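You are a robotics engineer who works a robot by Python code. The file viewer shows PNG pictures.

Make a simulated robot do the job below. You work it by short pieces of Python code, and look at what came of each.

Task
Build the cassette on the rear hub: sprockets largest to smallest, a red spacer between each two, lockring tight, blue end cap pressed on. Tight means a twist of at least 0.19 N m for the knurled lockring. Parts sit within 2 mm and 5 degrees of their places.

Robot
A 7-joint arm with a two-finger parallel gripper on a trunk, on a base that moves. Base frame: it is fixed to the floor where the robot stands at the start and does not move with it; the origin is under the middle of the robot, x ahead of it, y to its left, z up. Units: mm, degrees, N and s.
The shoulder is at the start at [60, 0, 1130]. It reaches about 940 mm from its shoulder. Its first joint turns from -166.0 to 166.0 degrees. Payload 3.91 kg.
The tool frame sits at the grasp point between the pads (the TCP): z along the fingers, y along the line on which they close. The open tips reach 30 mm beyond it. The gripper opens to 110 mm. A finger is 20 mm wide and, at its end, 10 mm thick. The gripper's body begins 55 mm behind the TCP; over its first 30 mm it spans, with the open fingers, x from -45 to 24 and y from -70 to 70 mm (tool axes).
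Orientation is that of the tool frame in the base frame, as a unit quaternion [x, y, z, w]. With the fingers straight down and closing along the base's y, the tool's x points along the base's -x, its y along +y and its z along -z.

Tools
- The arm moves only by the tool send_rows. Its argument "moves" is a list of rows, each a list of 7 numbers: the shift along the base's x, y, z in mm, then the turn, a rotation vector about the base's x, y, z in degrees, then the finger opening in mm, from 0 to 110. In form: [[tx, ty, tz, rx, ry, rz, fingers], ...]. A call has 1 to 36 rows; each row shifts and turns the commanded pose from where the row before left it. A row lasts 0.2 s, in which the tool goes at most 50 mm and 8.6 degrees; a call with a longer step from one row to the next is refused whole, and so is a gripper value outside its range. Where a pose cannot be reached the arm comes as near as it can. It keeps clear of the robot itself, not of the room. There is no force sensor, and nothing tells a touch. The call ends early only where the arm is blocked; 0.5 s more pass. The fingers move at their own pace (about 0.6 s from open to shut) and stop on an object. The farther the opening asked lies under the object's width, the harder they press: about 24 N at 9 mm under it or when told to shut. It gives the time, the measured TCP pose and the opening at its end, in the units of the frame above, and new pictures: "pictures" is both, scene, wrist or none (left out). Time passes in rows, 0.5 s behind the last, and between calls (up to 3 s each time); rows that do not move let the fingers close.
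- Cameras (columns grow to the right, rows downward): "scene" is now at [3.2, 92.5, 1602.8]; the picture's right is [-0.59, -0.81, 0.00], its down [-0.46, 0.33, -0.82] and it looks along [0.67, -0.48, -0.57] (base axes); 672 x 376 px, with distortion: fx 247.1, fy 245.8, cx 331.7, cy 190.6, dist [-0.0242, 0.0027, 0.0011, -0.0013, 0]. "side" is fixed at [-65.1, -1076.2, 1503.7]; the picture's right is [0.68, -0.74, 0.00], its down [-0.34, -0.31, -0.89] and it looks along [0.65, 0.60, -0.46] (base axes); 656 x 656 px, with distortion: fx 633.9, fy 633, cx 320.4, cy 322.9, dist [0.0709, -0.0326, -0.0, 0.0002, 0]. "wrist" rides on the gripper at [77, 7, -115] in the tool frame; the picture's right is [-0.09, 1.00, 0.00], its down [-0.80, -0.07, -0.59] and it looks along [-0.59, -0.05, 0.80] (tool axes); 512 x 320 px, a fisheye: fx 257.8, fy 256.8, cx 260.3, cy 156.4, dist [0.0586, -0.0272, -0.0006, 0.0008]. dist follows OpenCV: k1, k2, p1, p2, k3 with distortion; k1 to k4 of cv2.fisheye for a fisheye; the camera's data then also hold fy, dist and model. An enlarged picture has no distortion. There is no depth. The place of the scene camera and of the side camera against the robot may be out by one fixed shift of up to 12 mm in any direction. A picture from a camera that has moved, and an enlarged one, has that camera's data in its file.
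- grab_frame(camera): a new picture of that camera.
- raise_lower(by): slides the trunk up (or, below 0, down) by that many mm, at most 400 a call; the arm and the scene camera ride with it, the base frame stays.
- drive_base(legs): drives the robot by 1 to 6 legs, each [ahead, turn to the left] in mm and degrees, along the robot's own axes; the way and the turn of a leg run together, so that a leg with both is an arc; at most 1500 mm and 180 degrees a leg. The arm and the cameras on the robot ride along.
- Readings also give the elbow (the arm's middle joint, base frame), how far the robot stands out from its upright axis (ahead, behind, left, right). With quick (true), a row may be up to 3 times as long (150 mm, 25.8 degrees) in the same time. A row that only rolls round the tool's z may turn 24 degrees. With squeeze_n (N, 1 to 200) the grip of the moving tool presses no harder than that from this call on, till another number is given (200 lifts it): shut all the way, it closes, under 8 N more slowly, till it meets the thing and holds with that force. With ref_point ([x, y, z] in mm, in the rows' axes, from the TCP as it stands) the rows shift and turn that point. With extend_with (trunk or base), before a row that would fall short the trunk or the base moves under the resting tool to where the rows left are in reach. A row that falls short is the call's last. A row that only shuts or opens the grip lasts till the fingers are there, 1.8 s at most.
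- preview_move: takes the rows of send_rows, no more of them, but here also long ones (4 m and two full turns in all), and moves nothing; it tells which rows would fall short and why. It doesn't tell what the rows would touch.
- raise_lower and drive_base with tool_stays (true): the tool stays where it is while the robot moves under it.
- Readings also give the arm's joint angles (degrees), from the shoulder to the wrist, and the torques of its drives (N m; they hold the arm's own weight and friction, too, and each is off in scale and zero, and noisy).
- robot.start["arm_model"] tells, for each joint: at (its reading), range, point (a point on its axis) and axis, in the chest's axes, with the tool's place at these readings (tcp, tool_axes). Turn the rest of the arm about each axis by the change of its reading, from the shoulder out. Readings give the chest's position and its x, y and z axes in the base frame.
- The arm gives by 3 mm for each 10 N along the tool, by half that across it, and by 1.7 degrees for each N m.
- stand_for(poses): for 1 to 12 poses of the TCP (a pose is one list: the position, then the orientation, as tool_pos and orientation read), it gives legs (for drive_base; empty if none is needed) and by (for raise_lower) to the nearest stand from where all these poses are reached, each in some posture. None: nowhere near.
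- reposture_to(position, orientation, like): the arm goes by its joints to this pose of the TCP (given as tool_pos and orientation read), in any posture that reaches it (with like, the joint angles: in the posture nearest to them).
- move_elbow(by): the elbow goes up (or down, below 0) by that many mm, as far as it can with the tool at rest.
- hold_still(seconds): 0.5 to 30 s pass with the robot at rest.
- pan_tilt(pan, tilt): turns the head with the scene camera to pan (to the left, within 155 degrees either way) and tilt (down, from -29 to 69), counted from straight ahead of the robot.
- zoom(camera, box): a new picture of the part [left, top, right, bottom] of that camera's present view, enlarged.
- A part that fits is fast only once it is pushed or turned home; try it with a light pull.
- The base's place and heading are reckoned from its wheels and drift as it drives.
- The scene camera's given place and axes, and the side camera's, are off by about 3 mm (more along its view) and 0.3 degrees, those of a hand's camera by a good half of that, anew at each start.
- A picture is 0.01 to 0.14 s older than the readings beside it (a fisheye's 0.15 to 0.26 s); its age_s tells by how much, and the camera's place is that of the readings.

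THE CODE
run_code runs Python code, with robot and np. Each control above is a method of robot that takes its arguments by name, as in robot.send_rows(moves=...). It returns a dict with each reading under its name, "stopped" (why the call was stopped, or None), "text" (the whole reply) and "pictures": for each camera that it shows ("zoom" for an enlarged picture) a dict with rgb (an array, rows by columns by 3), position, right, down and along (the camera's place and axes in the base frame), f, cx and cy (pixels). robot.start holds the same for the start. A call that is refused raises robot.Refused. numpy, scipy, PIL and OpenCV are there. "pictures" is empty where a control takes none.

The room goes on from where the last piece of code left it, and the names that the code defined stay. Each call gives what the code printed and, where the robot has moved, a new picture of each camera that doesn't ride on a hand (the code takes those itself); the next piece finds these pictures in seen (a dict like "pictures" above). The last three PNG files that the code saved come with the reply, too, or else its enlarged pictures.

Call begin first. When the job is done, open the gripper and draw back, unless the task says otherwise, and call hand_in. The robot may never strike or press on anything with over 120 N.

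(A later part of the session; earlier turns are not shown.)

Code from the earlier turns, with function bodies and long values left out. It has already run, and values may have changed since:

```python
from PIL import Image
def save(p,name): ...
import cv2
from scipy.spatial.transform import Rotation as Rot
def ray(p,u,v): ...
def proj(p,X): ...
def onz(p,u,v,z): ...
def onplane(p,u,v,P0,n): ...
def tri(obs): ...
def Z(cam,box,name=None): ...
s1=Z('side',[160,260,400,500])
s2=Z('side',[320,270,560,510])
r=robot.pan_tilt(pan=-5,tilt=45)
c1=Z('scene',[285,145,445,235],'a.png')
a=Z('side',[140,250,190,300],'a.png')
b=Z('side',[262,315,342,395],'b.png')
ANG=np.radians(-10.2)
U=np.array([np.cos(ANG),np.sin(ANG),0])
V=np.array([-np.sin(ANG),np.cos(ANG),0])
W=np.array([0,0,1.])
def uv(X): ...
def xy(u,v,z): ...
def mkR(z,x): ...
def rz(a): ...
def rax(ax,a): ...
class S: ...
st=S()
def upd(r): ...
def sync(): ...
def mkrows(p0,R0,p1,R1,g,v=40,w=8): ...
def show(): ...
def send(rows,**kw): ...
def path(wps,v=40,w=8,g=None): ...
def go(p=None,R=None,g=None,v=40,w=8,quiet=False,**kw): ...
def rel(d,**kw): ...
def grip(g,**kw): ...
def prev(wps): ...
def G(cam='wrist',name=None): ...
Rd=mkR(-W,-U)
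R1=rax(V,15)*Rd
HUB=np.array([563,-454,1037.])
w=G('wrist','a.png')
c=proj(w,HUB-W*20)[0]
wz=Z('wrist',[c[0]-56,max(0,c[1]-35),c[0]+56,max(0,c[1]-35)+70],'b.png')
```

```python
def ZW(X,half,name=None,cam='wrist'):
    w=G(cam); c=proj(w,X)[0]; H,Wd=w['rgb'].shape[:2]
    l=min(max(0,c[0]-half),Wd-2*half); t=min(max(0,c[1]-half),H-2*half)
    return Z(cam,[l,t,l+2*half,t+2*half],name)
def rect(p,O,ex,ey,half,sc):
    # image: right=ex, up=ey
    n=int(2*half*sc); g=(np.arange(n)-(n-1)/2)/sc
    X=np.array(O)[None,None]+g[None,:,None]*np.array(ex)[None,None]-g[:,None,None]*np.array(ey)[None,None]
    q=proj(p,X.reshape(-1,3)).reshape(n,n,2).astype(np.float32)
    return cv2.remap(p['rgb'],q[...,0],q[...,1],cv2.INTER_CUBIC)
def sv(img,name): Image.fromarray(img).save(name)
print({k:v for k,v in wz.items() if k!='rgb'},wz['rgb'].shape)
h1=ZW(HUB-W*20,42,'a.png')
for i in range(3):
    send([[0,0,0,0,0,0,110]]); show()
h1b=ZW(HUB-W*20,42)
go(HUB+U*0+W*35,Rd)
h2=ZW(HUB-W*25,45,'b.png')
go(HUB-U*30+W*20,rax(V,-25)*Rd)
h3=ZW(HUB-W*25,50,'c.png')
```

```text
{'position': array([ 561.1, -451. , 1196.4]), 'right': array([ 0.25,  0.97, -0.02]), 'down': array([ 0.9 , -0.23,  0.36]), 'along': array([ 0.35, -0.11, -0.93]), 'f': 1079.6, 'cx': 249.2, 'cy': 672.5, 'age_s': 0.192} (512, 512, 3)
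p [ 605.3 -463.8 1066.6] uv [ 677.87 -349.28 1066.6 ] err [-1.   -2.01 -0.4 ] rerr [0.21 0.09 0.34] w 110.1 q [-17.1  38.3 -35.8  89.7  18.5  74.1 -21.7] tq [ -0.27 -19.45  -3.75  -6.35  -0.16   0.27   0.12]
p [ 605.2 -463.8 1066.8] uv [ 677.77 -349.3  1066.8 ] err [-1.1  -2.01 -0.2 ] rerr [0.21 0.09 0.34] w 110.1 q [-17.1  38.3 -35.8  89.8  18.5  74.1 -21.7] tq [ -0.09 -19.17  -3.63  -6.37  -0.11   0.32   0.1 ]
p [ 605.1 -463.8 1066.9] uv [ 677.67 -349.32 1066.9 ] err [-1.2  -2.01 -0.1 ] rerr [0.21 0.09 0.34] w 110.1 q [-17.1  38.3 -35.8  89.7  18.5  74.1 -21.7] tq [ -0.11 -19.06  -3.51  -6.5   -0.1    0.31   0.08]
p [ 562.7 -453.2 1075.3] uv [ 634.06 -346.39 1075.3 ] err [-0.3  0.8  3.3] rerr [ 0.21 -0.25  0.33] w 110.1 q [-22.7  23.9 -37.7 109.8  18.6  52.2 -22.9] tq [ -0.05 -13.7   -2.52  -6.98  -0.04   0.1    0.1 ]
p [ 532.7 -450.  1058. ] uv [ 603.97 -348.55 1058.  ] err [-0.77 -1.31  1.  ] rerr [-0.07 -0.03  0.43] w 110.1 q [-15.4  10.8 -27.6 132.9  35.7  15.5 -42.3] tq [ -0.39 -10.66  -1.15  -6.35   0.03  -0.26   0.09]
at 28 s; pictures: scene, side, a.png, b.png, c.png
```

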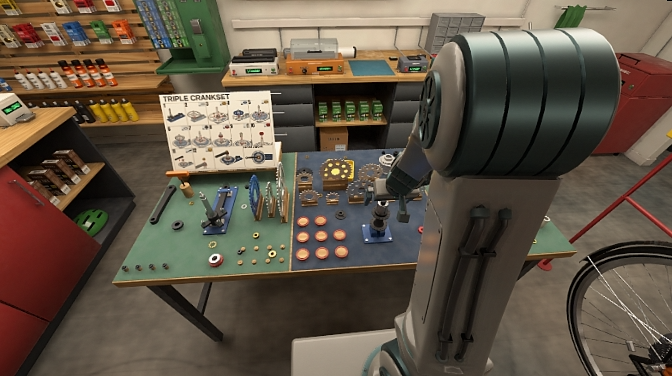

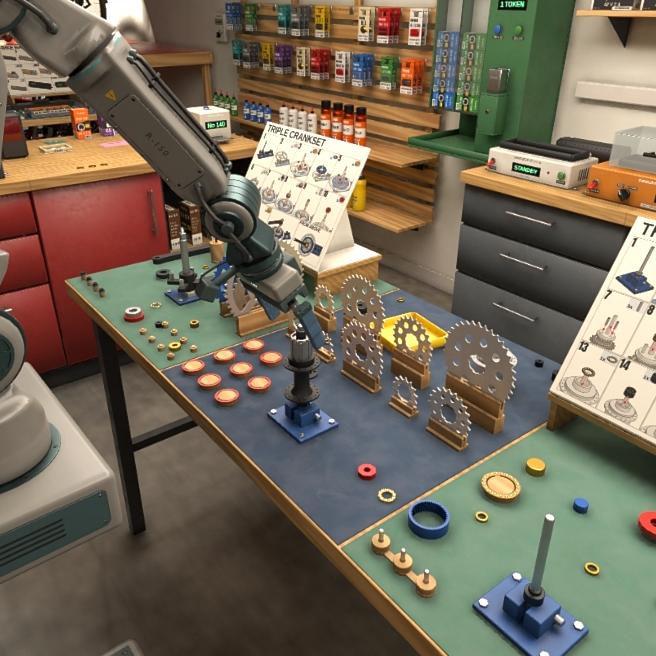

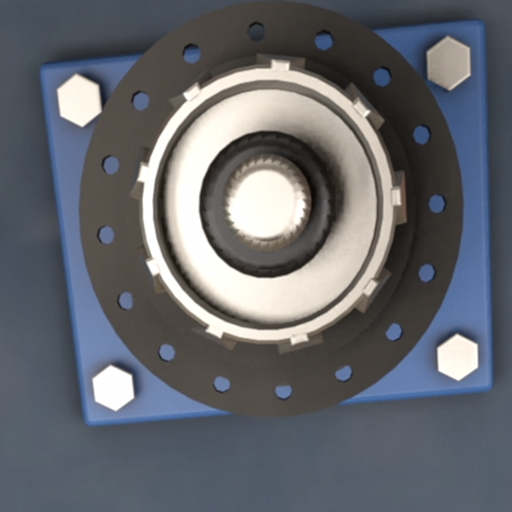

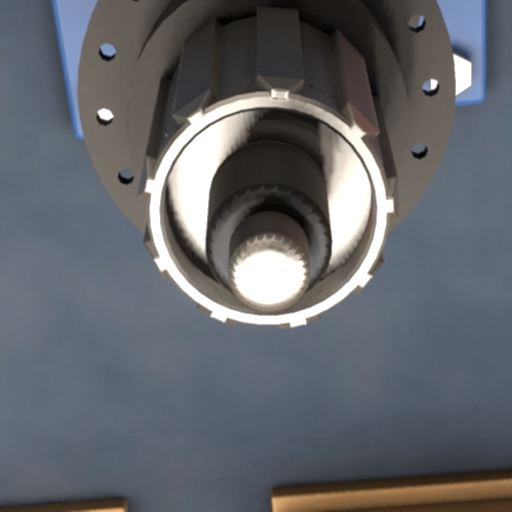

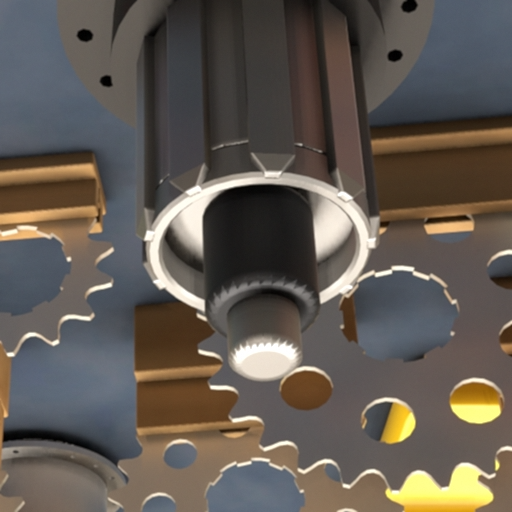

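```python
t1=[(281,65),(361,105),(396,196),(371,287),(299,338),(215,329),(153,267),(145,173),(192,91)]
t2=[(281,94),(358,131),(389,205),(364,280),(298,322),(219,316),(161,265),(150,187),(196,118)]
t3={0:(272,174),1:(345,196),2:(373,242),7:(149,236),8:(193,190)}
P=[]
for i in range(9):
    X,e=tri([(h1,*t1[i]),(h2,*t2[i])]); P.append(X); print(X,e, tri([(h1,*t1[i]),(h3,*t3[i])]) if i in t3 else '')
P=np.array(P); print(P.mean(0))
print('tip',tri([(h1,268,202),(h2,270,276)]),tri([(h1,268,202),(h3,266,361)]))
def circ(P):
    P=np.array(P); A=np.c_[2*P[:,0],2*P[:,1],np.ones(len(P))]; b=(P[:,:2]**2).sum(1); s=np.linalg.lstsq(A,b,rcond=None)[0]
    return s[:2],np.sqrt(s[2]+s[0]**2+s[1]**2)
for z in (1016,1018,1020,1022):
  for h,t in((h1,t1),(h2,t2),(h3,list(t3.values()))):
    Q=np.array([onz(h,*a,z) for a in t]); c,r_=circ(Q); print(z,c,round(r_,2),np.degrees(np.arctan2(Q[:,1]-c[1],Q[:,0]-c[0]))%40)
```

```text
[ 541.16 -445.05 1011.49] [0.14, 0.14] (array([ 541.38, -445.89, 1014.88]), [0.6, 0.6])
[ 547.94 -436.67 1012.56] [0.26, 0.26] (array([ 548.02, -437.52, 1015.24]), [0.4, 0.4])
[ 558.89 -434.76 1012.21] [0.22, 0.22] (array([ 558.84, -435.5 , 1015.18]), [0.26, 0.26])
[ 568.41 -440.19 1012.66] [0.15, 0.15] 
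[ 572.05 -450.47 1013.1 ] [0.15, 0.15] 
[ 568.23 -460.74 1013.32] [0.02, 0.02] 
[ 559.12 -466.41 1012.7 ] [0.04, 0.04] 
[ 548.39 -464.51 1012.19] [0.16, 0.16] (array([ 548.44, -464.93, 1015.07]), [0.8, 0.8])
[ 541.16 -456.26 1012.04] [0.06, 0.06] (array([ 541.34, -456.77, 1014.86]), [0.55, 0.55])
[ 556.15 -450.56 1012.47]
tip (array([ 556.08, -450.48, 1031.57]), [0.05, 0.05]) (array([ 556.03, -451.12, 1034.01]), [0.58, 0.58])
1016 [ 556.24 -450.61] 15.61 [ 0.18  1.15  0.19 40.   39.93  0.03  0.67  0.75  0.89]
1016 [ 554.76 -450.16] 15.9 [39.73 39.99  0.5   0.17  0.38  0.18  0.77  0.78  0.51]
1016 [ 555.15 -451.53] 16.01 [ 0.81  0.58  0.73  0.34 39.79]
1018 [ 556.29 -450.61] 15.43 [ 0.18  1.15  0.19 40.   39.93  0.03  0.67  0.75  0.89]
1018 [ 553.96 -449.97] 15.71 [39.73 39.99  0.5   0.17  0.38  0.18  0.77  0.78  0.51]
1018 [ 552.69 -451.05] 15.73 [ 0.81  0.58  0.73  0.34 39.79]
1020 [ 556.35 -450.61] 15.26 [ 0.18  1.15  0.19 40.   39.93  0.03  0.67  0.75  0.89]
1020 [ 553.16 -449.78] 15.53 [39.73 39.99  0.5   0.17  0.38  0.18  0.77  0.78  0.51]
1020 [ 550.23 -450.57] 15.44 [ 0.81  0.58  0.73  0.34 39.79]
1022 [ 556.4  -450.62] 15.09 [ 0.18  1.15  0.19 40.   39.93  0.03  0.67  0.75  0.89]
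1022 [ 552.36 -449.59] 15.34 [39.73 39.99  0.5   0.17  0.38  0.18  0.77  0.78  0.51]
1022 [ 547.77 -450.09] 15.16 [ 0.81  0.58  0.73  0.34 39.79]
at 28 s; pictures: none, as the robot has not moved
```

```python
def settle(p=None,R=None,n=3,tol=0.25,rtol=0.15,quiet=False):
    # drive the measured pose to the target
    p=st.tp if p is None else np.array(p,float); R=st.tR if R is None else R
    for i in range(n):
        e=p-st.p; er=R*st.R.inv()
        if np.linalg.norm(e)<tol and np.degrees(er.magnitude())<rtol: break
        send(mkrows(st.cp,st.cR,st.cp+e,er*st.cR,st.grip))
    if not quiet: print('settled',st.p,'uv',uv(st.p),'res',st.p-p,np.degrees((st.R*R.inv()).as_rotvec()),'w',st.w,'q',st.q)
cc={'F1':(101,217),'F2':(199,219),'F3':(320,193),'F4':(436,202),'F5':(542,191),'B1':(83,143),'B2':(212,113),'B3':(357,118),'B4':(513,93)}
ss={'F1':None,'F2':(s1,452,229),'F3':(s2,115,226),'F4':(s2,232,334),'F5':(s2,354,394),'B1':(s1,448,109),'B2':(s2,117,104),'B3':(s2,252,196),'B4':(s2,432,257)}
for k in cc:
    if ss[k]: X,e=tri([(c1,*cc[k]),ss[k]]); print(k,uv(X),e)
go(st.cp+W*60)
Rv=rax(V,-20)*Rd
go(xy(770,-430,1110),Rv)
wA=G('wrist','a.png')
go(xy(770,-220,1110),Rv)
wB=G('wrist','b.png')
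```

```text
F2 [ 795.91 -200.7   884.1 ] [3.68, 3.68]
F3 [ 791.79 -312.71  916.72] [3.93, 3.93]
F4 [ 794.68 -426.22  891.66] [1.61, 1.61]
F5 [ 795.36 -526.5   901.39] [2.76, 2.76]
B1 [875.02 -92.24 916.13] [4.21, 4.21]
B2 [ 874.21 -217.91  947.06] [2.9, 2.9]
B3 [ 873.04 -359.33  934.13] [2.66, 2.66]
B4 [ 875.14 -508.9   957.11] [3.21, 3.21]
p [ 531.6 -449.7 1120.4] uv [ 602.83 -348.45 1120.4 ] err [-1.87 -1.01  3.4 ] rerr [0.16 0.07 0.48] w 110.1 q [-25.5   3.3 -36.8 128.6  14.6  24.8 -21.6] tq [ 0.39 -7.72 -0.27 -7.11  0.15 -0.52  0.05]
p [ 680.5 -556.8 1108.6] uv [ 768.35 -427.49 1108.6 ] err [-1.18  2.76 -1.4 ] rerr [0.21 0.23 0.57] w 110.1 q [ -7.7  32.3 -33.3  91.5  33.2  45.6 -37.8] tq [ -0.53 -18.21  -2.8   -7.31   0.3   -0.31   0.05]
p [ 720.4 -354.9 1110.9] uv [ 771.86 -221.72 1110.9 ] err [ 1.53 -2.02  0.9 ] rerr [0.1  0.1  0.43] w 110.1 q [-33.3  32.2 -37.6  93.1  26.2  42.6 -11.9] tq [ -0.73 -18.01  -3.36  -7.61   0.01  -0.24   0.15]
at 32 s; pictures: scene, side, a.png, b.png
```

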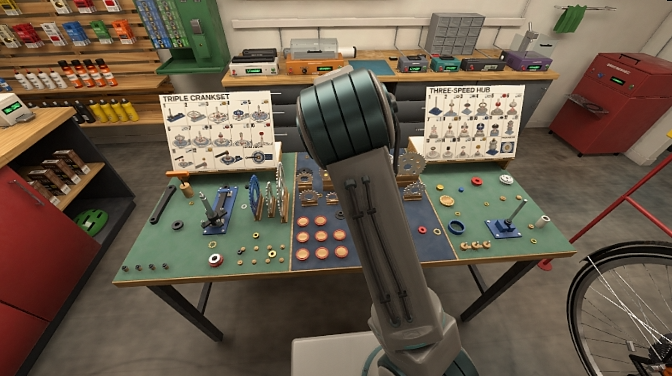

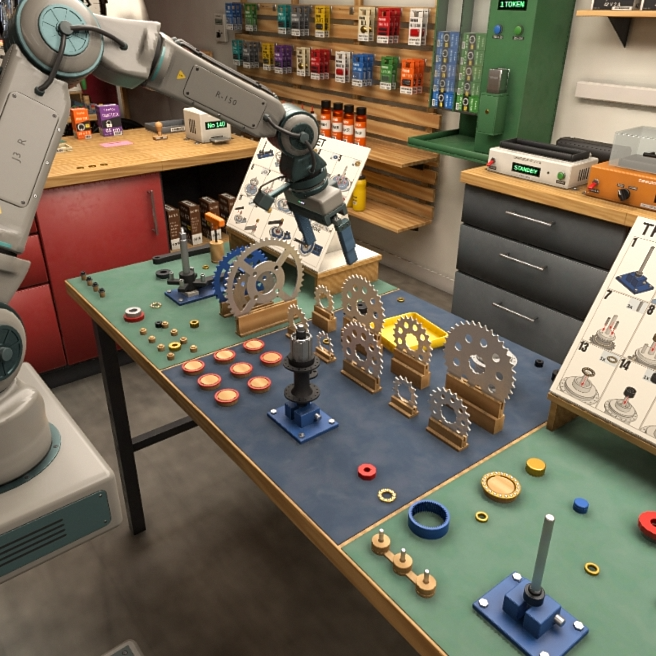

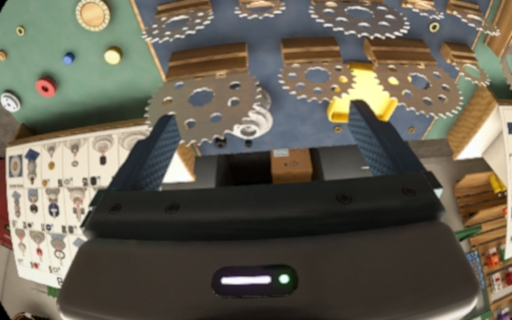

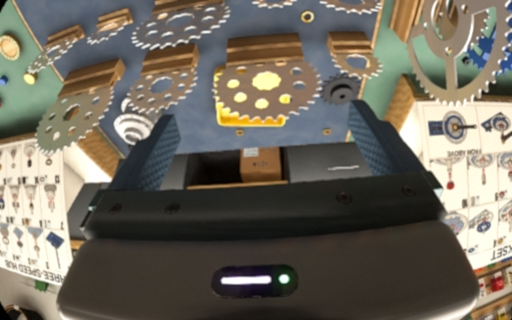

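```python
SP={'B4':xy(868,-507,953),'B2':xy(868,-216,943),'F3':xy(787,-311,912)}
RAD={'B4':75,'B2':67,'F3':59}
pics={}
for k in ['B2','F3','B4']:
    c=SP[k]
    go(c-U*55+W*(RAD[k]+45 if k!='F3' else 130),Rv,quiet=True)
    a=ZW(c,85); b=ZW(c,32)
    pics[k]=[a,b]
    im=np.hstack([rect(a,c,-V,W,80,4),rect(b,c,-V,W,25,12.8)])
    sv(im,k+'.png')
show()
```

```text
p [ 708.4 -643.9 1075.5] uv [ 811.23 -508.28 1075.5 ] err [-1.97 -0.94  2.5 ] rerr [0.12 0.35 0.43] w 110.1 q [  5.1  43.1 -28.4  77.3  35.9  49.3 -42.9] tq [ -0.48 -22.26  -3.01  -7.27   0.32  -0.29   0.06]
at 36 s; pictures: scene, side, B2.png, F3.png, B4.png
```

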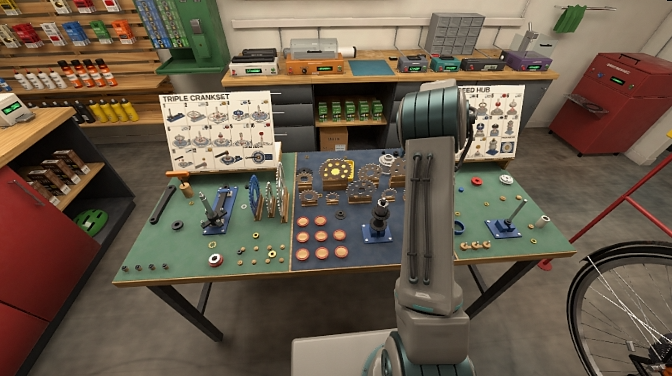

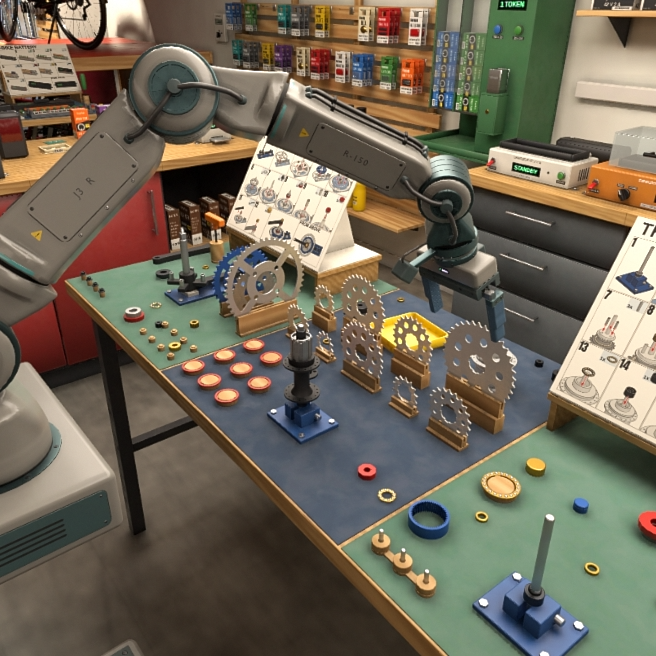

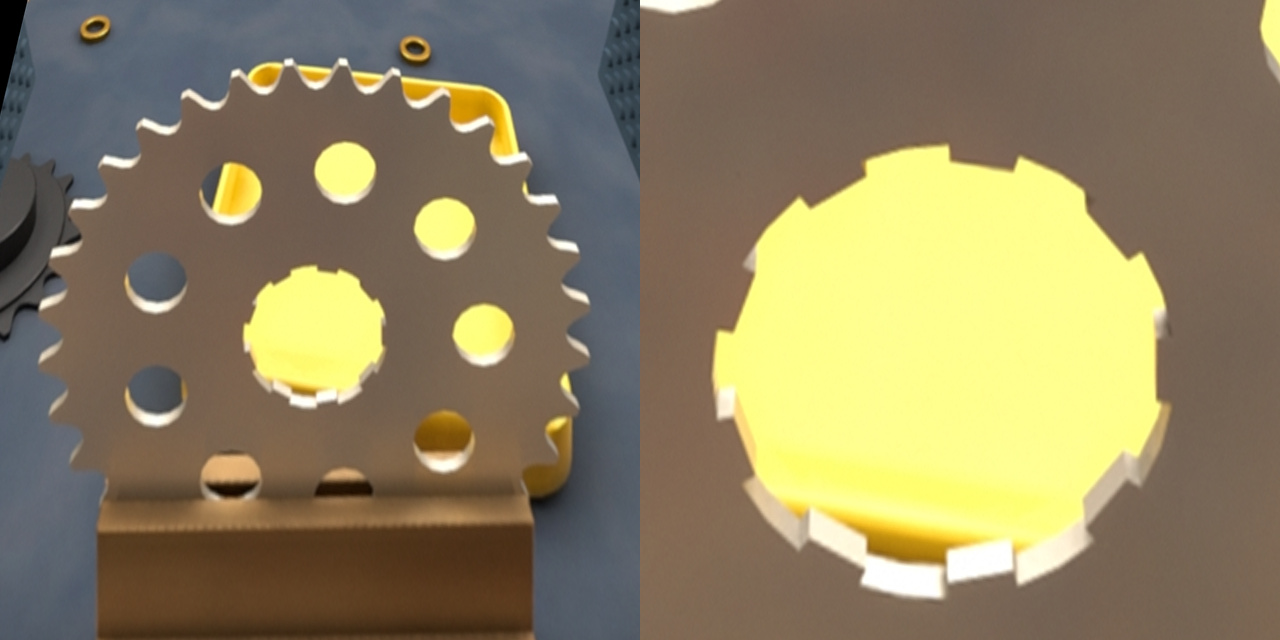

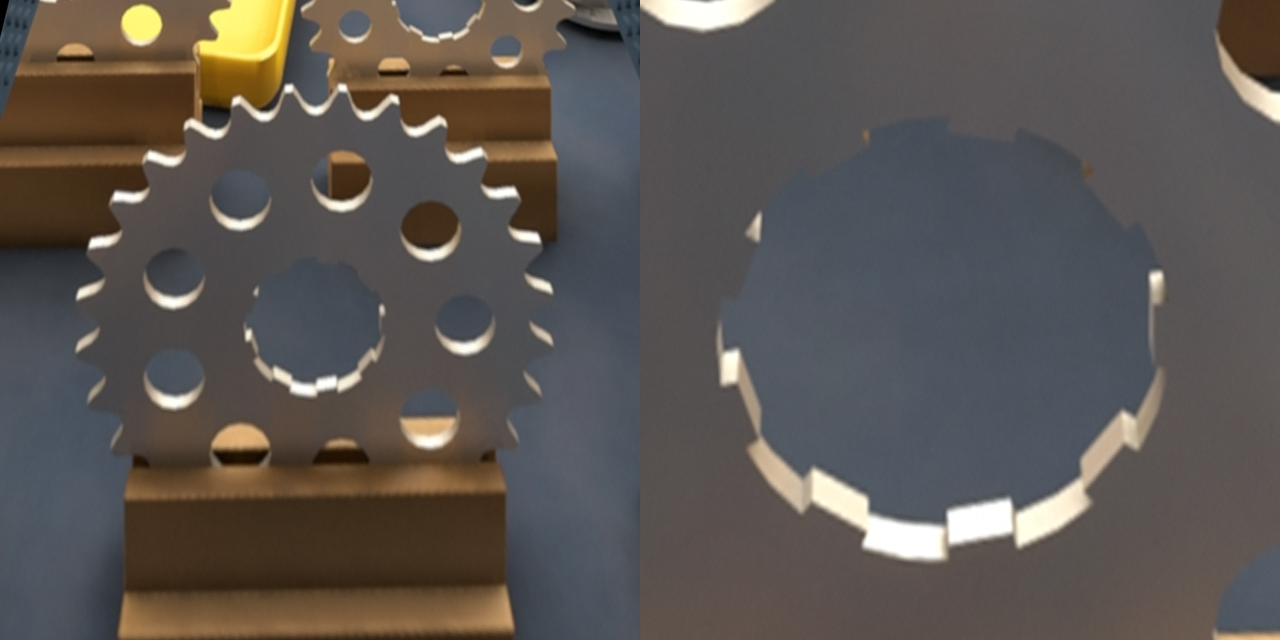

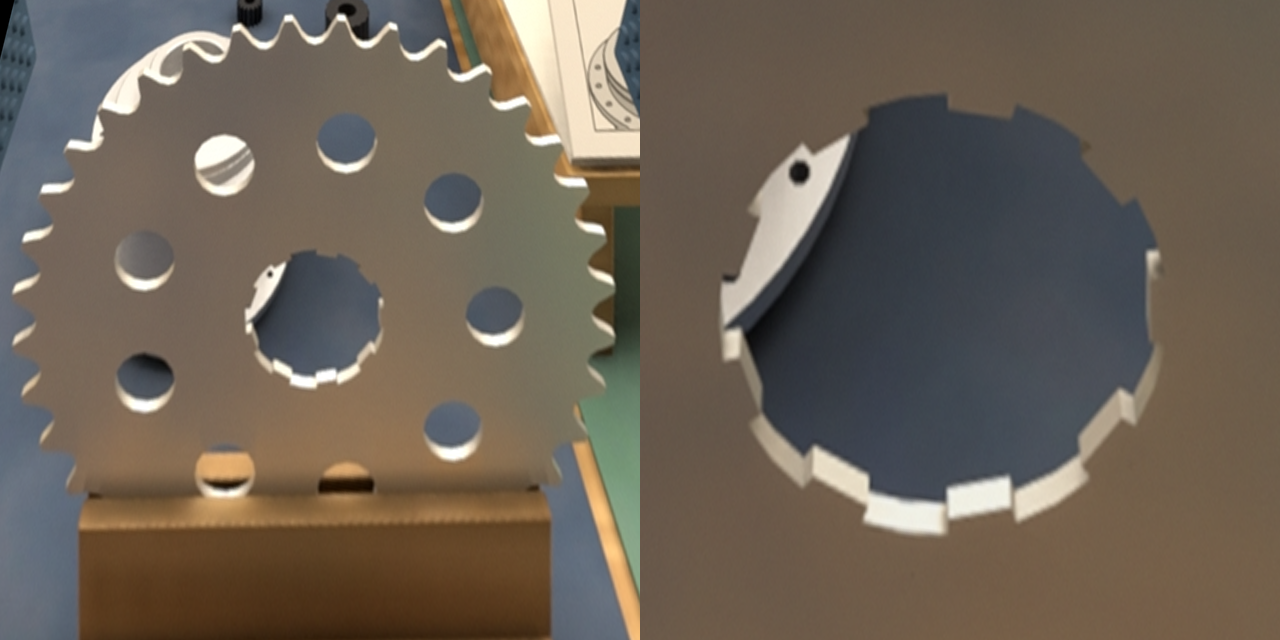

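```python
HC=np.array([556.15,-450.56,1013.])
def grid(img,half,sc,step=5,col=(0,255,0)):
    img=img.copy(); n=img.shape[0]
    for t in np.arange(-int(half/step)*step,half+1e-6,step):
        x=int(round((n-1)/2+t*sc))
        if 0<=x<n:
            cv2.line(img,(x,0),(x,8),col,1); cv2.line(img,(0,x),(8,x),col,1)
            cv2.putText(img,'%g'%t,(x-8,20),0,0.35,col,1); cv2.putText(img,'%g'%(-t),(10,x+4),0,0.35,col,1)
    c=int(round((n-1)/2)); cv2.drawMarker(img,(c,c),col,0,12,1)
    return img
im=grid(rect(h1,HC,[1,0,0],[0,1,0],20,20),20,20,2)
sv(im,'a.png')
sz=Z('side',[272,318,332,378])
d=HC-sz['position']; d[2]=0; d/=np.linalg.norm(d); e=np.cross(d,W)
sv(sz['rgb'],'b.png')
print(onplane(sz,318,75,HC,d))
```

```text
[ 562.61 -456.97 1042.52]
at 36 s; pictures: a.png, b.png
```

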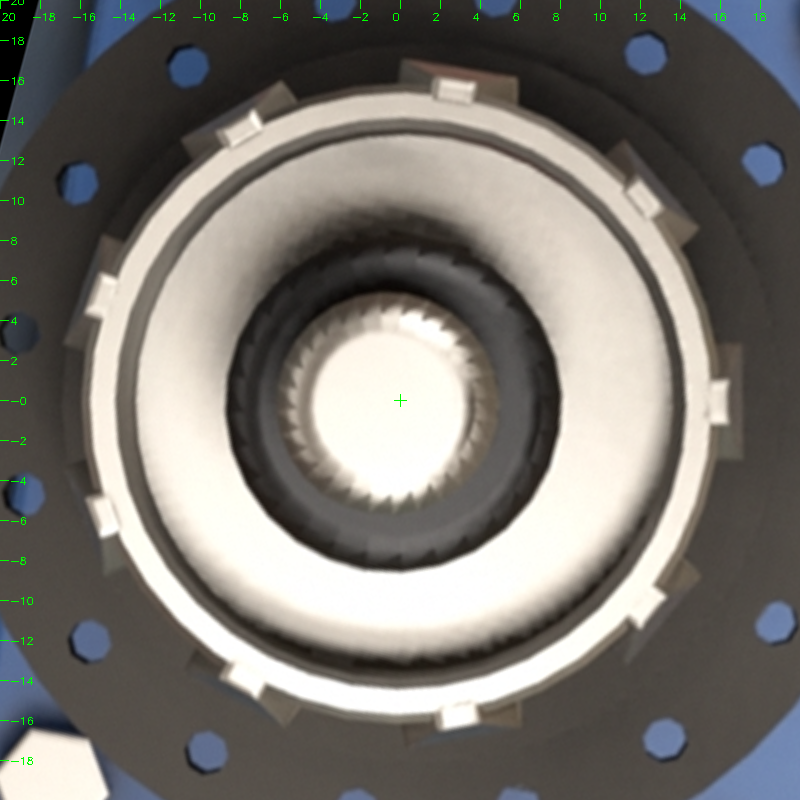

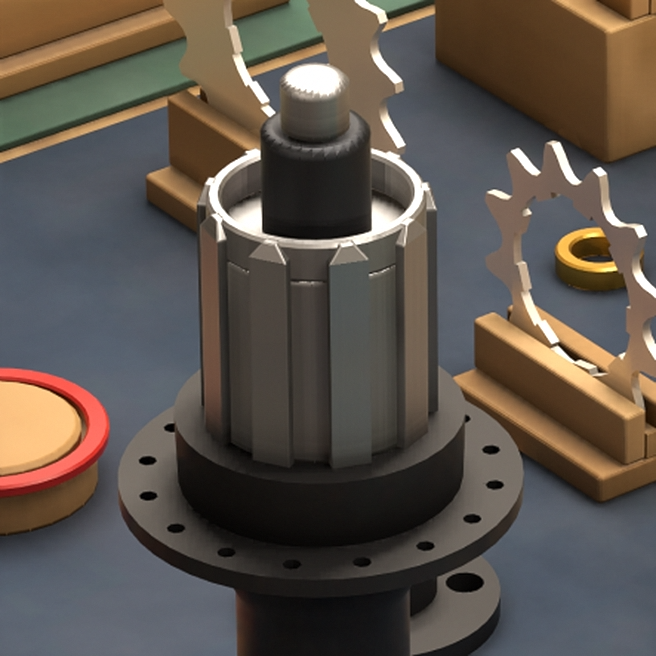

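```python
go(st.cp+W*50,quiet=True)
views=[]
def hubview():
    h=ZW(HC,48); views.append(dict(pic=h,p=st.p.copy(),R=st.R,q=st.q.copy()))
go(HC+W*110,Rd,quiet=True)
for yaw,tilt,du,dv,dz in [(0,0,0,0,60),(0,0,40,0,60),(0,0,0,0,110),(0,15,40,0,60),(0,-20,-10,0,60),(60,0,0,0,60),(110,0,0,0,60),(110,15,40,0,60),(0,0,10,30,60),(0,0,10,-30,60),(-60,0,0,0,60),(-120,0,0,0,60),(-120,15,40,0,60),(0,0,0,0,60)]:
    Y=rz(yaw)
    go(HC+Y.apply(U*du+V*dv)+W*dz,Y*rax(V,tilt)*Rd,quiet=True)
    hubview(); print(yaw,tilt,st.p-st.cp,st.q)
ims=[rect(v['pic'],HC,[1,0,0],[0,1,0],22,6) for v in views]
ims+= [np.zeros_like(ims[0])]*(15-len(ims))
sv(np.vstack([np.hstack(ims[i:i+5]) for i in (0,5,10)]),'a.png')
```

```text
0 0 [1.75 0.16 2.  ] [-23.2  23.1 -37.8 110.9  17.9  52.  -22.2]
0 0 [1.08 1.54 4.2 ] [-20.5  28.2 -36.  102.8  19.8  55.6 -22.3]
0 0 [-0.15  3.56  1.8 ] [-24.9  18.4 -38.8 107.7  13.6  58.5 -18.3]
0 15 [-1.02  0.74  1.2 ] [-17.3  36.1 -34.7  91.5  17.2  74.  -20.5]
0 -20 [0.29 0.29 1.8 ] [-22.8  12.6 -35.1 126.3  24.7  25.5 -29.8]
60 0 [0.55 1.36 2.8 ] [-13.5  21.  -25.5 110.7  11.5  51.1 -76.5]
110 0 [1.35 1.16 1.2 ] [  -4.4   19.7  -14.1  110.9    6.1   50.2 -121.5]
110 15 [ 0.06 -0.26  0.3 ] [-20.3  16.6 -18.8 117.6 -13.3  43.1 -96.7]
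0 0 [1.  2.2 2.6] [-25.7  23.8 -36.2 109.5  17.5  52.4 -17.5]
0 0 [1.12 1.76 2.9 ] [-19.2  25.  -37.8 108.1  18.9  53.3 -26.1]
-60 0 [-1.55  1.36  1.1 ] [-34.   27.3 -52.2 111.3  26.5  54.2  30.4]
-120 0 [ 0.75 -1.04  1.4 ] [-42.2  34.8 -65.9 111.   37.4  59.3  81. ]
-120 15 [-1.03  0.81  3.1 ] [-29.6  27.  -60.1 117.3  47.2  57.6  64.6]
0 0 [0.75 1.16 2.2 ] [-23.6  23.1 -38.  111.1  17.7  51.7 -21.9]
at 61 s; pictures: scene, side, a.png
```

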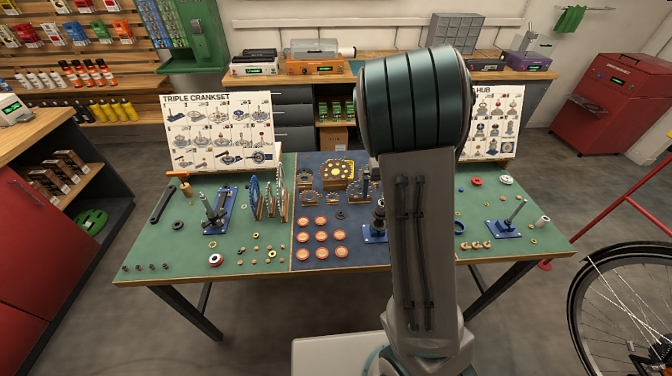

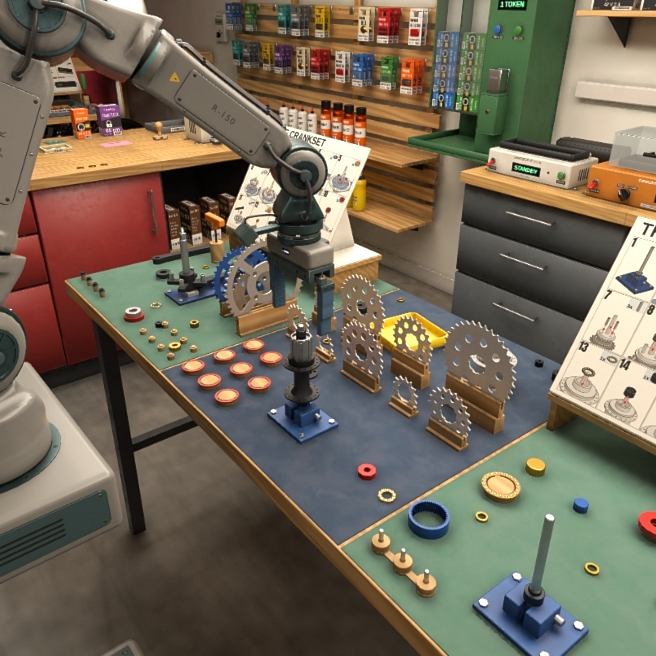

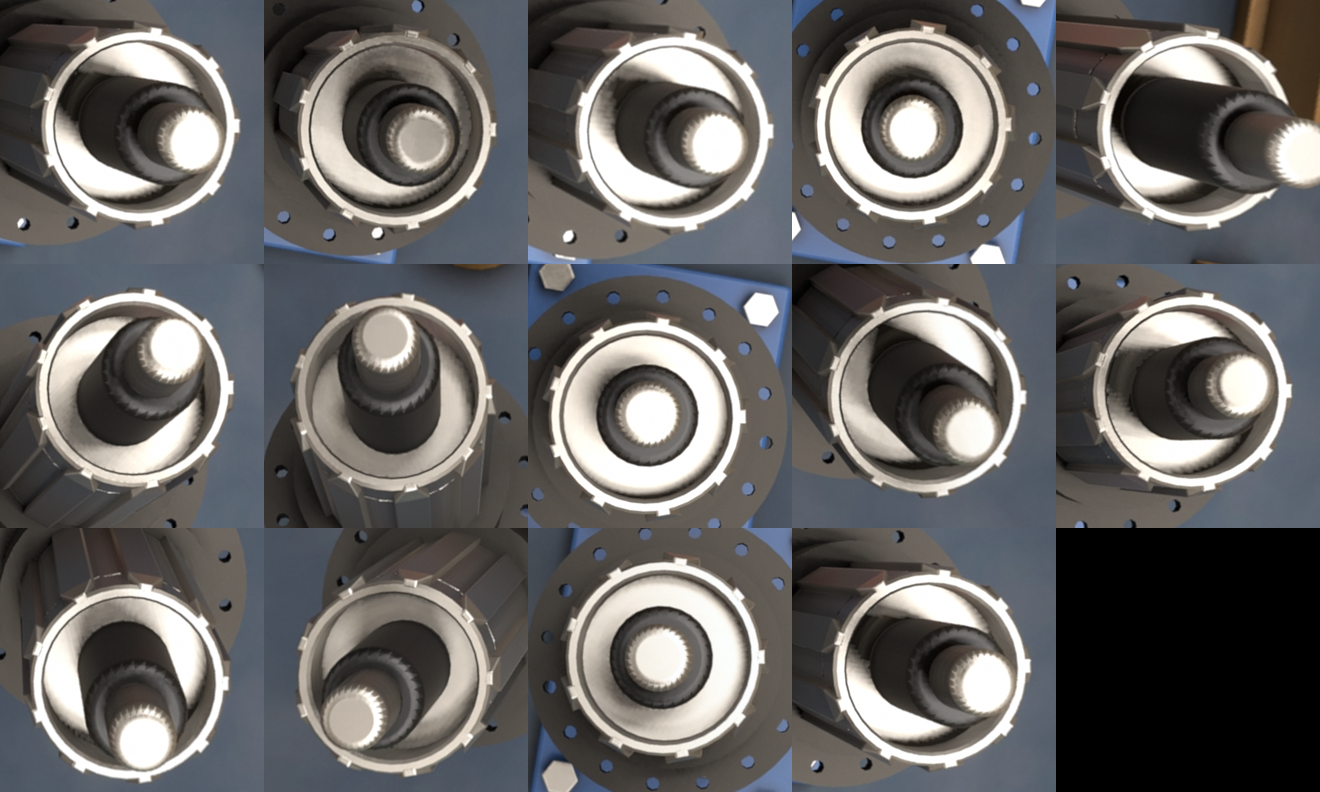

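```python
from scipy.optimize import least_squares, minimize
from scipy.ndimage import map_coordinates, gaussian_filter
def gray(p): return p['rgb'].astype(float).mean(2)
def rimfit(p,C0,th0=0.4,search=5,sig=1.0):
    g=gaussian_filter(gray(p),sig)
    a=np.radians(np.arange(0,360,4.)); k=np.radians(np.arange(9)*40.)
    def pts(x):
        cx,cy,th,s=x; th=np.radians(th)
        def ring(r,an): return np.stack([cx+s*r*np.cos(an+th),cy+s*r*np.sin(an+th),np.full(len(an),C0[2])],1)
        am=np.concatenate([k+np.radians(d) for d in (10,14,18,22,26,30)])
        pos=[ring(14.6,a),ring(15.2,am),ring(15.95,np.concatenate([k+np.radians(d) for d in (-2,0,2)]))]
        neg=[ring(13.8,a),ring(15.95,am),ring(16.9,np.concatenate([k+np.radians(d) for d in (-2,0,2)]))]
        return np.vstack(pos),np.vstack(neg)
    def sc(x):
        P,N=pts(x); q=proj(p,np.vstack([P,N])); v=map_coordinates(g,[q[:,1],q[:,0]],order=1,mode='nearest')
        return -np.mean(np.tanh((v[:len(P)]-v[len(P):])/100))
    best=min(((sc([C0[0]+dx,C0[1]+dy,th0,s]),C0[0]+dx,C0[1]+dy,s) for dx in np.arange(-search,search+.1,.4) for dy in np.arange(-search,search+.1,.4) for s in (1,)))
    x0=np.array([best[1],best[2],th0,best[3]])
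    o=minimize(sc,x0,method='Nelder-Mead',options=dict(initial_simplex=np.vstack([x0,x0+np.diag([.3,.3,1.,.01])]),xatol=1e-3,fatol=1e-5))
    return o.x,o.fun
obs=[]
for v in views:
    x,f=rimfit(v['pic'],HC); print(x,round(f,2))
    k=np.radians(np.arange(9)*40.+x[2]); X=np.stack([x[0]+x[3]*15.9*np.cos(k),x[1]+x[3]*15.9*np.sin(k),np.full(9,HC[2])],1)
    v['px']=proj(v['pic'],X)
def corr(p,c):
    q=dict(p); M=np.array([p['right'],p['down'],p['along']]).T
    q['position']=np.array(p['position'])+M@c[:3]
    M2=M@Rot.from_rotvec(np.radians(c[3:6])).as_matrix()
    q['right'],q['down'],q['along']=M2.T
    return q
def res(x,vs):
    k=np.radians(np.arange(9)*40.+x[3]); X=np.stack([x[0]+x[4]*np.cos(k),x[1]+x[4]*np.sin(k),np.full(9,x[2])],1)
    out=[]
    for v in vs:
        p=corr(v['pic'],x[5:]); d=np.linalg.norm(p['position']-X.mean(0))
        out.append((proj(p,X)-v['px']).ravel()*d/p['f'])
    return np.concatenate(out+[x[5:8]*0.1,x[8:]*1.0])
o=least_squares(res,[*HC,0.4,15.9,0,0,0,0,0,0],args=(views,)); print(o.x)
print(res(o.x,views)[:-6].reshape(len(views),9,2).mean(1))
```

```text
[ 557.37 -449.65    0.19    1.02] -0.85
[ 556.03 -450.17    0.31    1.03] -0.77
[ 558.31 -450.51    0.05    1.02] -0.81
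[ 554.13 -449.37    0.3     1.02] -0.9
[ 557.47 -450.21   -0.2     1.02] -0.67
[ 556.4  -449.41    0.61    1.03] -0.84
[ 555.53 -450.15    0.87    1.02] -0.7
[ 553.82 -454.05    0.37    1.02] -0.91
[ 556.44 -450.69   -0.1     1.02] -0.83
[ 556.65 -449.86    0.45    1.02] -0.86
[ 555.57 -454.39   -0.48    1.03] -0.83
[ 555.79 -453.46   -0.43    1.02] -0.66
[ 556.84 -450.22    0.55    1.03] -0.89
[ 557.23 -452.06    1.89    1.02] -0.85
[ 555.57 -451.36 1020.01    1.06   15.64    0.43    6.94    1.68    1.68   -0.19   -0.9 ]
[[-1.24 -0.08]
 [-0.07 -0.69]
 [-0.1  -0.27]
 [-0.57  0.4 ]
 [-0.46  1.72]
 [ 0.19 -0.76]
 [ 1.06  0.04]
 [-0.95  1.13]
 [-1.03 -0.24]
 [ 0.23  0.42]
 [ 1.68 -1.45]
 [-0.77  0.03]
 [ 1.    0.31]
 [ 1.1  -0.55]]
at 61 s; pictures: none, as the robot has not moved
```

```python
def wait(s=1.0): upd(robot.hold_still(seconds=s))
views=[]
for yaw,tilt,du,dv,dz in [(0,0,0,0,60),(0,0,40,0,60),(0,0,0,0,110),(0,15,40,0,60),(0,-20,-10,0,60),(60,0,0,0,60),(110,0,0,0,60),(110,15,40,0,60),(0,0,10,30,60),(0,0,10,-30,60),(-60,0,0,0,60),(-120,0,0,0,60),(-120,15,40,0,60),(0,0,0,0,60)]:
    Y=rz(yaw)
    go(HC+Y.apply(U*du+V*dv)+W*dz,Y*rax(V,tilt)*Rd,quiet=True); e0=st.p-st.cp
    wait(1.5)
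    hubview(); v=views[-1]
    x,f=rimfit(v['pic'],HC); print(yaw,tilt,e0,st.p-st.cp,np.degrees((st.R*st.cR.inv()).as_rotvec()),x,round(f,2))
    k=np.radians(np.arange(9)*40.+x[2]); X=np.stack([x[0]+x[3]*15.9*np.cos(k),x[1]+x[3]*15.9*np.sin(k),np.full(9,HC[2])],1)
    v['px']=proj(v['pic'],X)
o=least_squares(res,[*HC,0.4,15.9,0,0,0,0,0,0],args=(views,)); print(o.x)
print(res(o.x,views)[:-6].reshape(len(views),9,2).mean(1))
```

```text
0 0 [1.15 1.06 2.1 ] [1.05 1.06 2.1 ] [-0.33  0.14  0.1 ] [ 557.15 -450.5     0.69    1.03] -0.85
0 0 [1.38 4.04 1.4 ] [1.08 4.24 1.2 ] [-0.34  0.03  0.1 ] [ 555.81 -450.24    0.58    1.03] -0.78
0 0 [ 1.05 -0.54  3.9 ] [ 1.35 -0.54  3.5 ] [-0.11  0.01  0.1 ] [ 556.35 -450.89    0.39    1.02] -0.84
0 15 [ 0.28 -0.16  3.5 ] [-0.12  0.24  3.7 ] [-0.05 -0.    0.14] [ 555.71 -449.56    0.1     1.02] -0.89
0 -20 [ 0.59 -0.61  1.5 ] [ 0.69 -0.51  1.5 ] [-0.16  0.35  0.03] [ 557.99 -450.02   -0.39    1.02] -0.66
60 0 [0.05 1.26 4.  ] [0.25 1.26 4.  ] [-0.06 -0.15 -0.  ] [ 555.74 -449.84    0.09    1.03] -0.85
110 0 [-0.15  1.76  1.3 ] [-0.25  1.76  1.4 ] [ 0.09 -0.07  0.34] [ 554.89 -448.94    0.45    1.02] -0.73
110 15 [-0.24  2.14  1.9 ] [-0.14  2.34  2.  ] [-0.16 -0.17  0.21] [ 554.02 -452.17    0.31    1.02] -0.91
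0 0 [1.5 2.3 2.1] [1.3 1.9 2. ] [-0.45  0.15  0.22] [ 556.69 -449.75    0.53    1.02] -0.83
0 0 [-1.48  0.06  2.  ] [-1.48  0.16  2.  ] [-0.22  0.13  0.1 ] [ 556.27 -450.33    0.23    1.03] -0.85
-60 0 [0.85 1.06 2.1 ] [0.85 0.66 2.2 ] [-0.22  0.29  0.15] [ 557.5  -451.7     0.03    1.03] -0.83
-120 0 [1.45 1.96 1.4 ] [1.45 1.86 1.6 ] [0.11 0.3  0.25] [ 554.73 -452.75    0.22    1.03] -0.66
-120 15 [0.57 1.91 3.8 ] [0.77 2.31 3.7 ] [0.12 0.23 0.21] [ 555.62 -451.9     0.35    1.02] -0.89
0 0 [-0.15  2.56  2.5 ] [-0.15  2.26  2.5 ] [-0.34  0.03 -0.01] [ 556.44 -450.56   -0.09    1.03] -0.85
[ 555.34 -451.02 1016.59    0.46   16.1    -2.97    1.3    -1.33    0.17    0.57    0.06]
[[ 0.08 -0.46]
 [ 0.34  0.47]
 [ 0.24  0.14]
 [-0.53 -0.11]
 [-0.43  0.31]
 [ 0.51  0.03]
 [ 0.87 -0.97]
 [-0.42  1.01]
 [-0.94  0.02]
 [ 0.46  0.35]
 [-0.91 -0.03]
 [ 0.26 -0.44]
 [ 0.19 -0.55]
 [ 0.28  0.2 ]]
at 103 s; pictures: scene, side, 169_zoom.png, 173_zoom.png, 177_zoom.png
```

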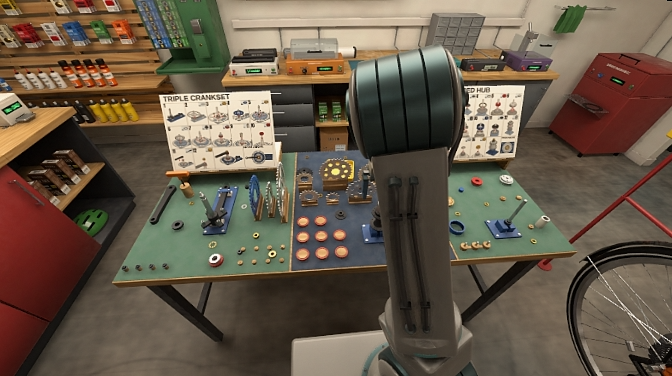

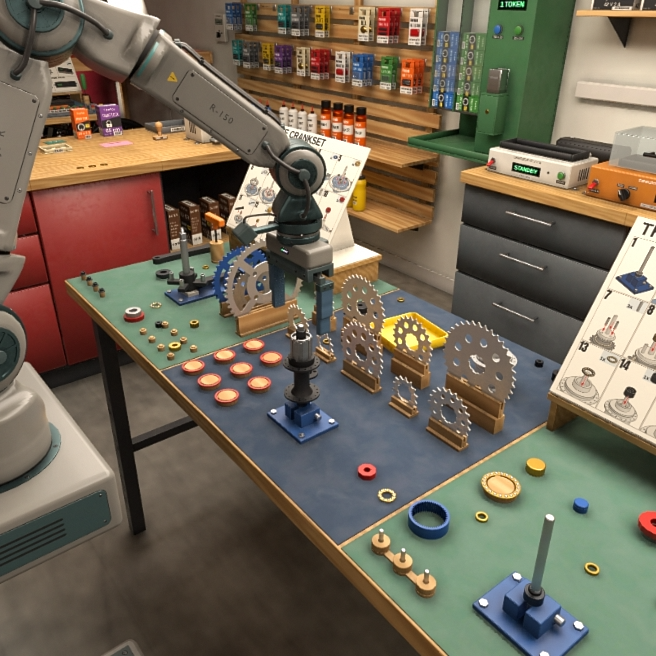

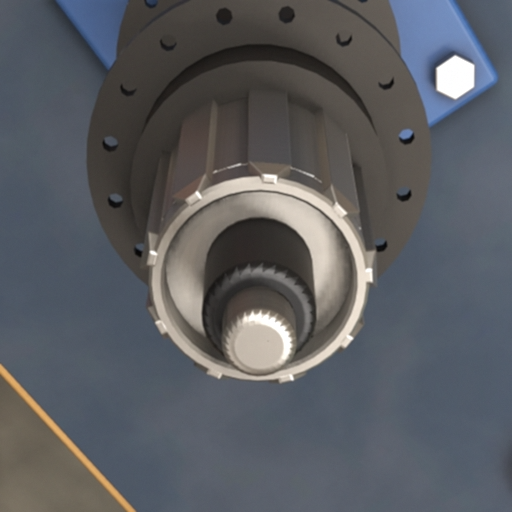

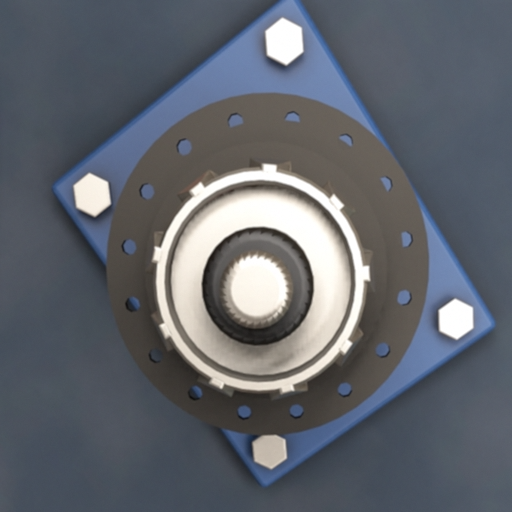

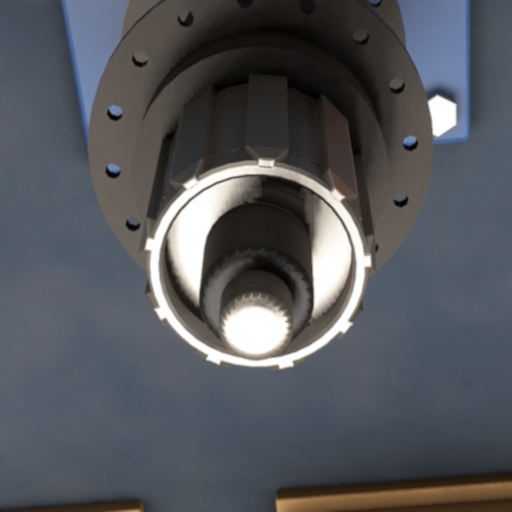

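```python
CAL=np.array([-1.5,1.0,-1.0,0.1,0.3,0.03])
def res2(x,vs):
    r_=res(x,vs); return np.concatenate([r_[:-6]/3/0.5,x[5:8]/1.5,x[8:]/0.2])
o=least_squares(res2,[*HC,0.4,15.9,0,0,0,0,0,0],args=(views,)); print(o.x)
print(res(o.x,views)[:-6].reshape(len(views),9,2).mean(1).std(0))
CAL=o.x[5:].copy(); HC=o.x[:3].copy()
def WZ(X,half,name=None): return corr(ZW(X,half,name),CAL)
def truepos():
    h=WZ(HC,48); x,f=rimfit(h,HC,search=3.2); return x
for d in [(0,0,0),(.5,0,0),(.5,0,0),(.5,0,0),(-.5,0,0),(-.5,0,0),(0,.5,0),(0,.5,0),(0,-.5,0),(0,-.5,0),(0,0,-2),(0,0,-2),(0,0,-5),(0,0,5),(0,0,4)]:
    rel(d,quiet=True); wait(0.7); x=truepos()
    print(d,'meas-cmd',st.p-st.cp,'true-cmd',st.p[:2]-(x[:2]-HC[:2])-st.cp[:2],np.degrees((st.R*st.cR.inv()).as_rotvec()),x[2:])
sv(np.zeros((8,8,3),np.uint8),'a.png')
```

```text
[ 555.36 -451.03 1016.21    0.29   16.05   -1.12    0.4    -0.54    0.01    0.03   -0.01]
[0.57 0.46]
(0, 0, 0) meas-cmd [-0.15  2.26  2.5 ] true-cmd [0.14 2.35] [-0.34  0.03 -0.01] [0.52 1.01]
(0.5, 0, 0) meas-cmd [-0.65  2.26  2.5 ] true-cmd [-0.36  2.43] [-0.34  0.03 -0.01] [0.06 1.01]
(0.5, 0, 0) meas-cmd [0.85 1.26 2.7 ] true-cmd [0.18 2.28] [-0.34  0.03 -0.01] [0.02 1.01]
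(0.5, 0, 0) meas-cmd [0.35 1.26 2.7 ] true-cmd [-0.33  2.29] [-0.34  0.03 -0.01] [0.02 1.01]
(-0.5, 0, 0) meas-cmd [0.85 1.26 2.7 ] true-cmd [0.14 2.29] [-0.34  0.03 -0.01] [0.18 1.01]
(-0.5, 0, 0) meas-cmd [0.35 1.96 1.8 ] true-cmd [-0.03  1.29] [-0.34  0.03 -0.01] [0.04 1.01]
(0, 0.5, 0) meas-cmd [-0.35  1.46  1.9 ] true-cmd [-0.74  1.26] [-0.34  0.03 -0.01] [0.24 1.01]
(0, 0.5, 0) meas-cmd [-0.35  0.96  1.9 ] true-cmd [-0.76  0.84] [-0.34  0.03 -0.01] [0.17 1.01]
(0, -0.5, 0) meas-cmd [-0.35  1.46  1.9 ] true-cmd [-0.75  1.34] [-0.34  0.03 -0.01] [0.03 1.01]
(0, -0.5, 0) meas-cmd [-0.45  2.46  2.4 ] true-cmd [-0.88  1.75] [-0.34  0.03 -0.01] [0.39 1.01]
(0, 0, -2) meas-cmd [-0.35  1.06  0.9 ] true-cmd [-0.46  1.99] [-0.34  0.03 -0.01] [0.34 1.01]
(0, 0, -2) meas-cmd [0.25 0.96 2.6 ] true-cmd [0.3  0.69] [-0.34  0.03 -0.01] [0.05 1.01]
(0, 0, -5) meas-cmd [-1.45  3.36  2.1 ] true-cmd [-2.55  3.6 ] [-0.34  0.03 -0.01] [0.33 1.02]
(0, 0, 5) meas-cmd [ 0.25  1.96 -0.2 ] true-cmd [0.36 1.39] [-0.34  0.03 -0.01] [0.   1.01]
(0, 0, 4) meas-cmd [0.25 0.96 2.3 ] true-cmd [-0.01 -0.63] [-0.34  0.03 -0.01] [0.29 1.01]
at 120 s; pictures: scene, side, a.png
```

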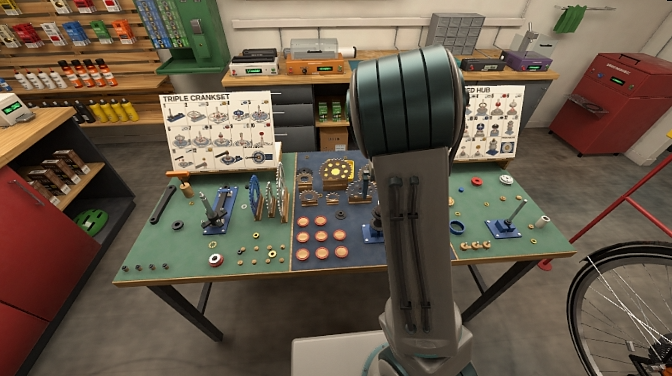

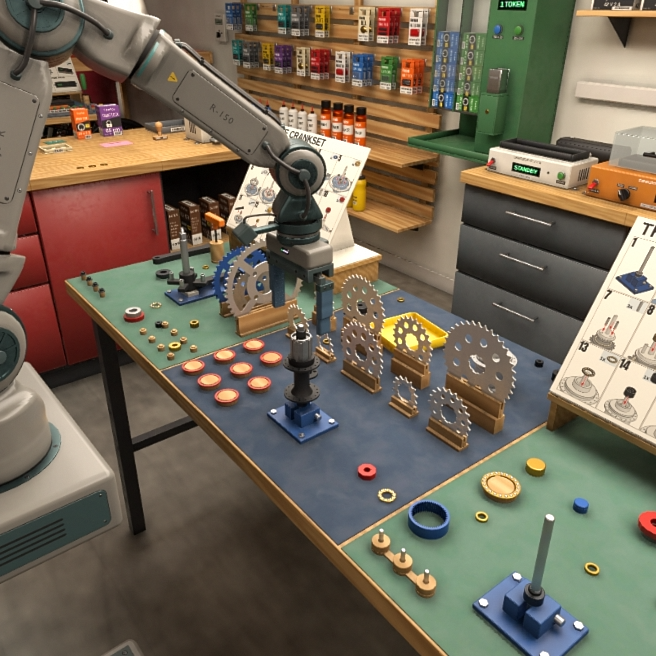

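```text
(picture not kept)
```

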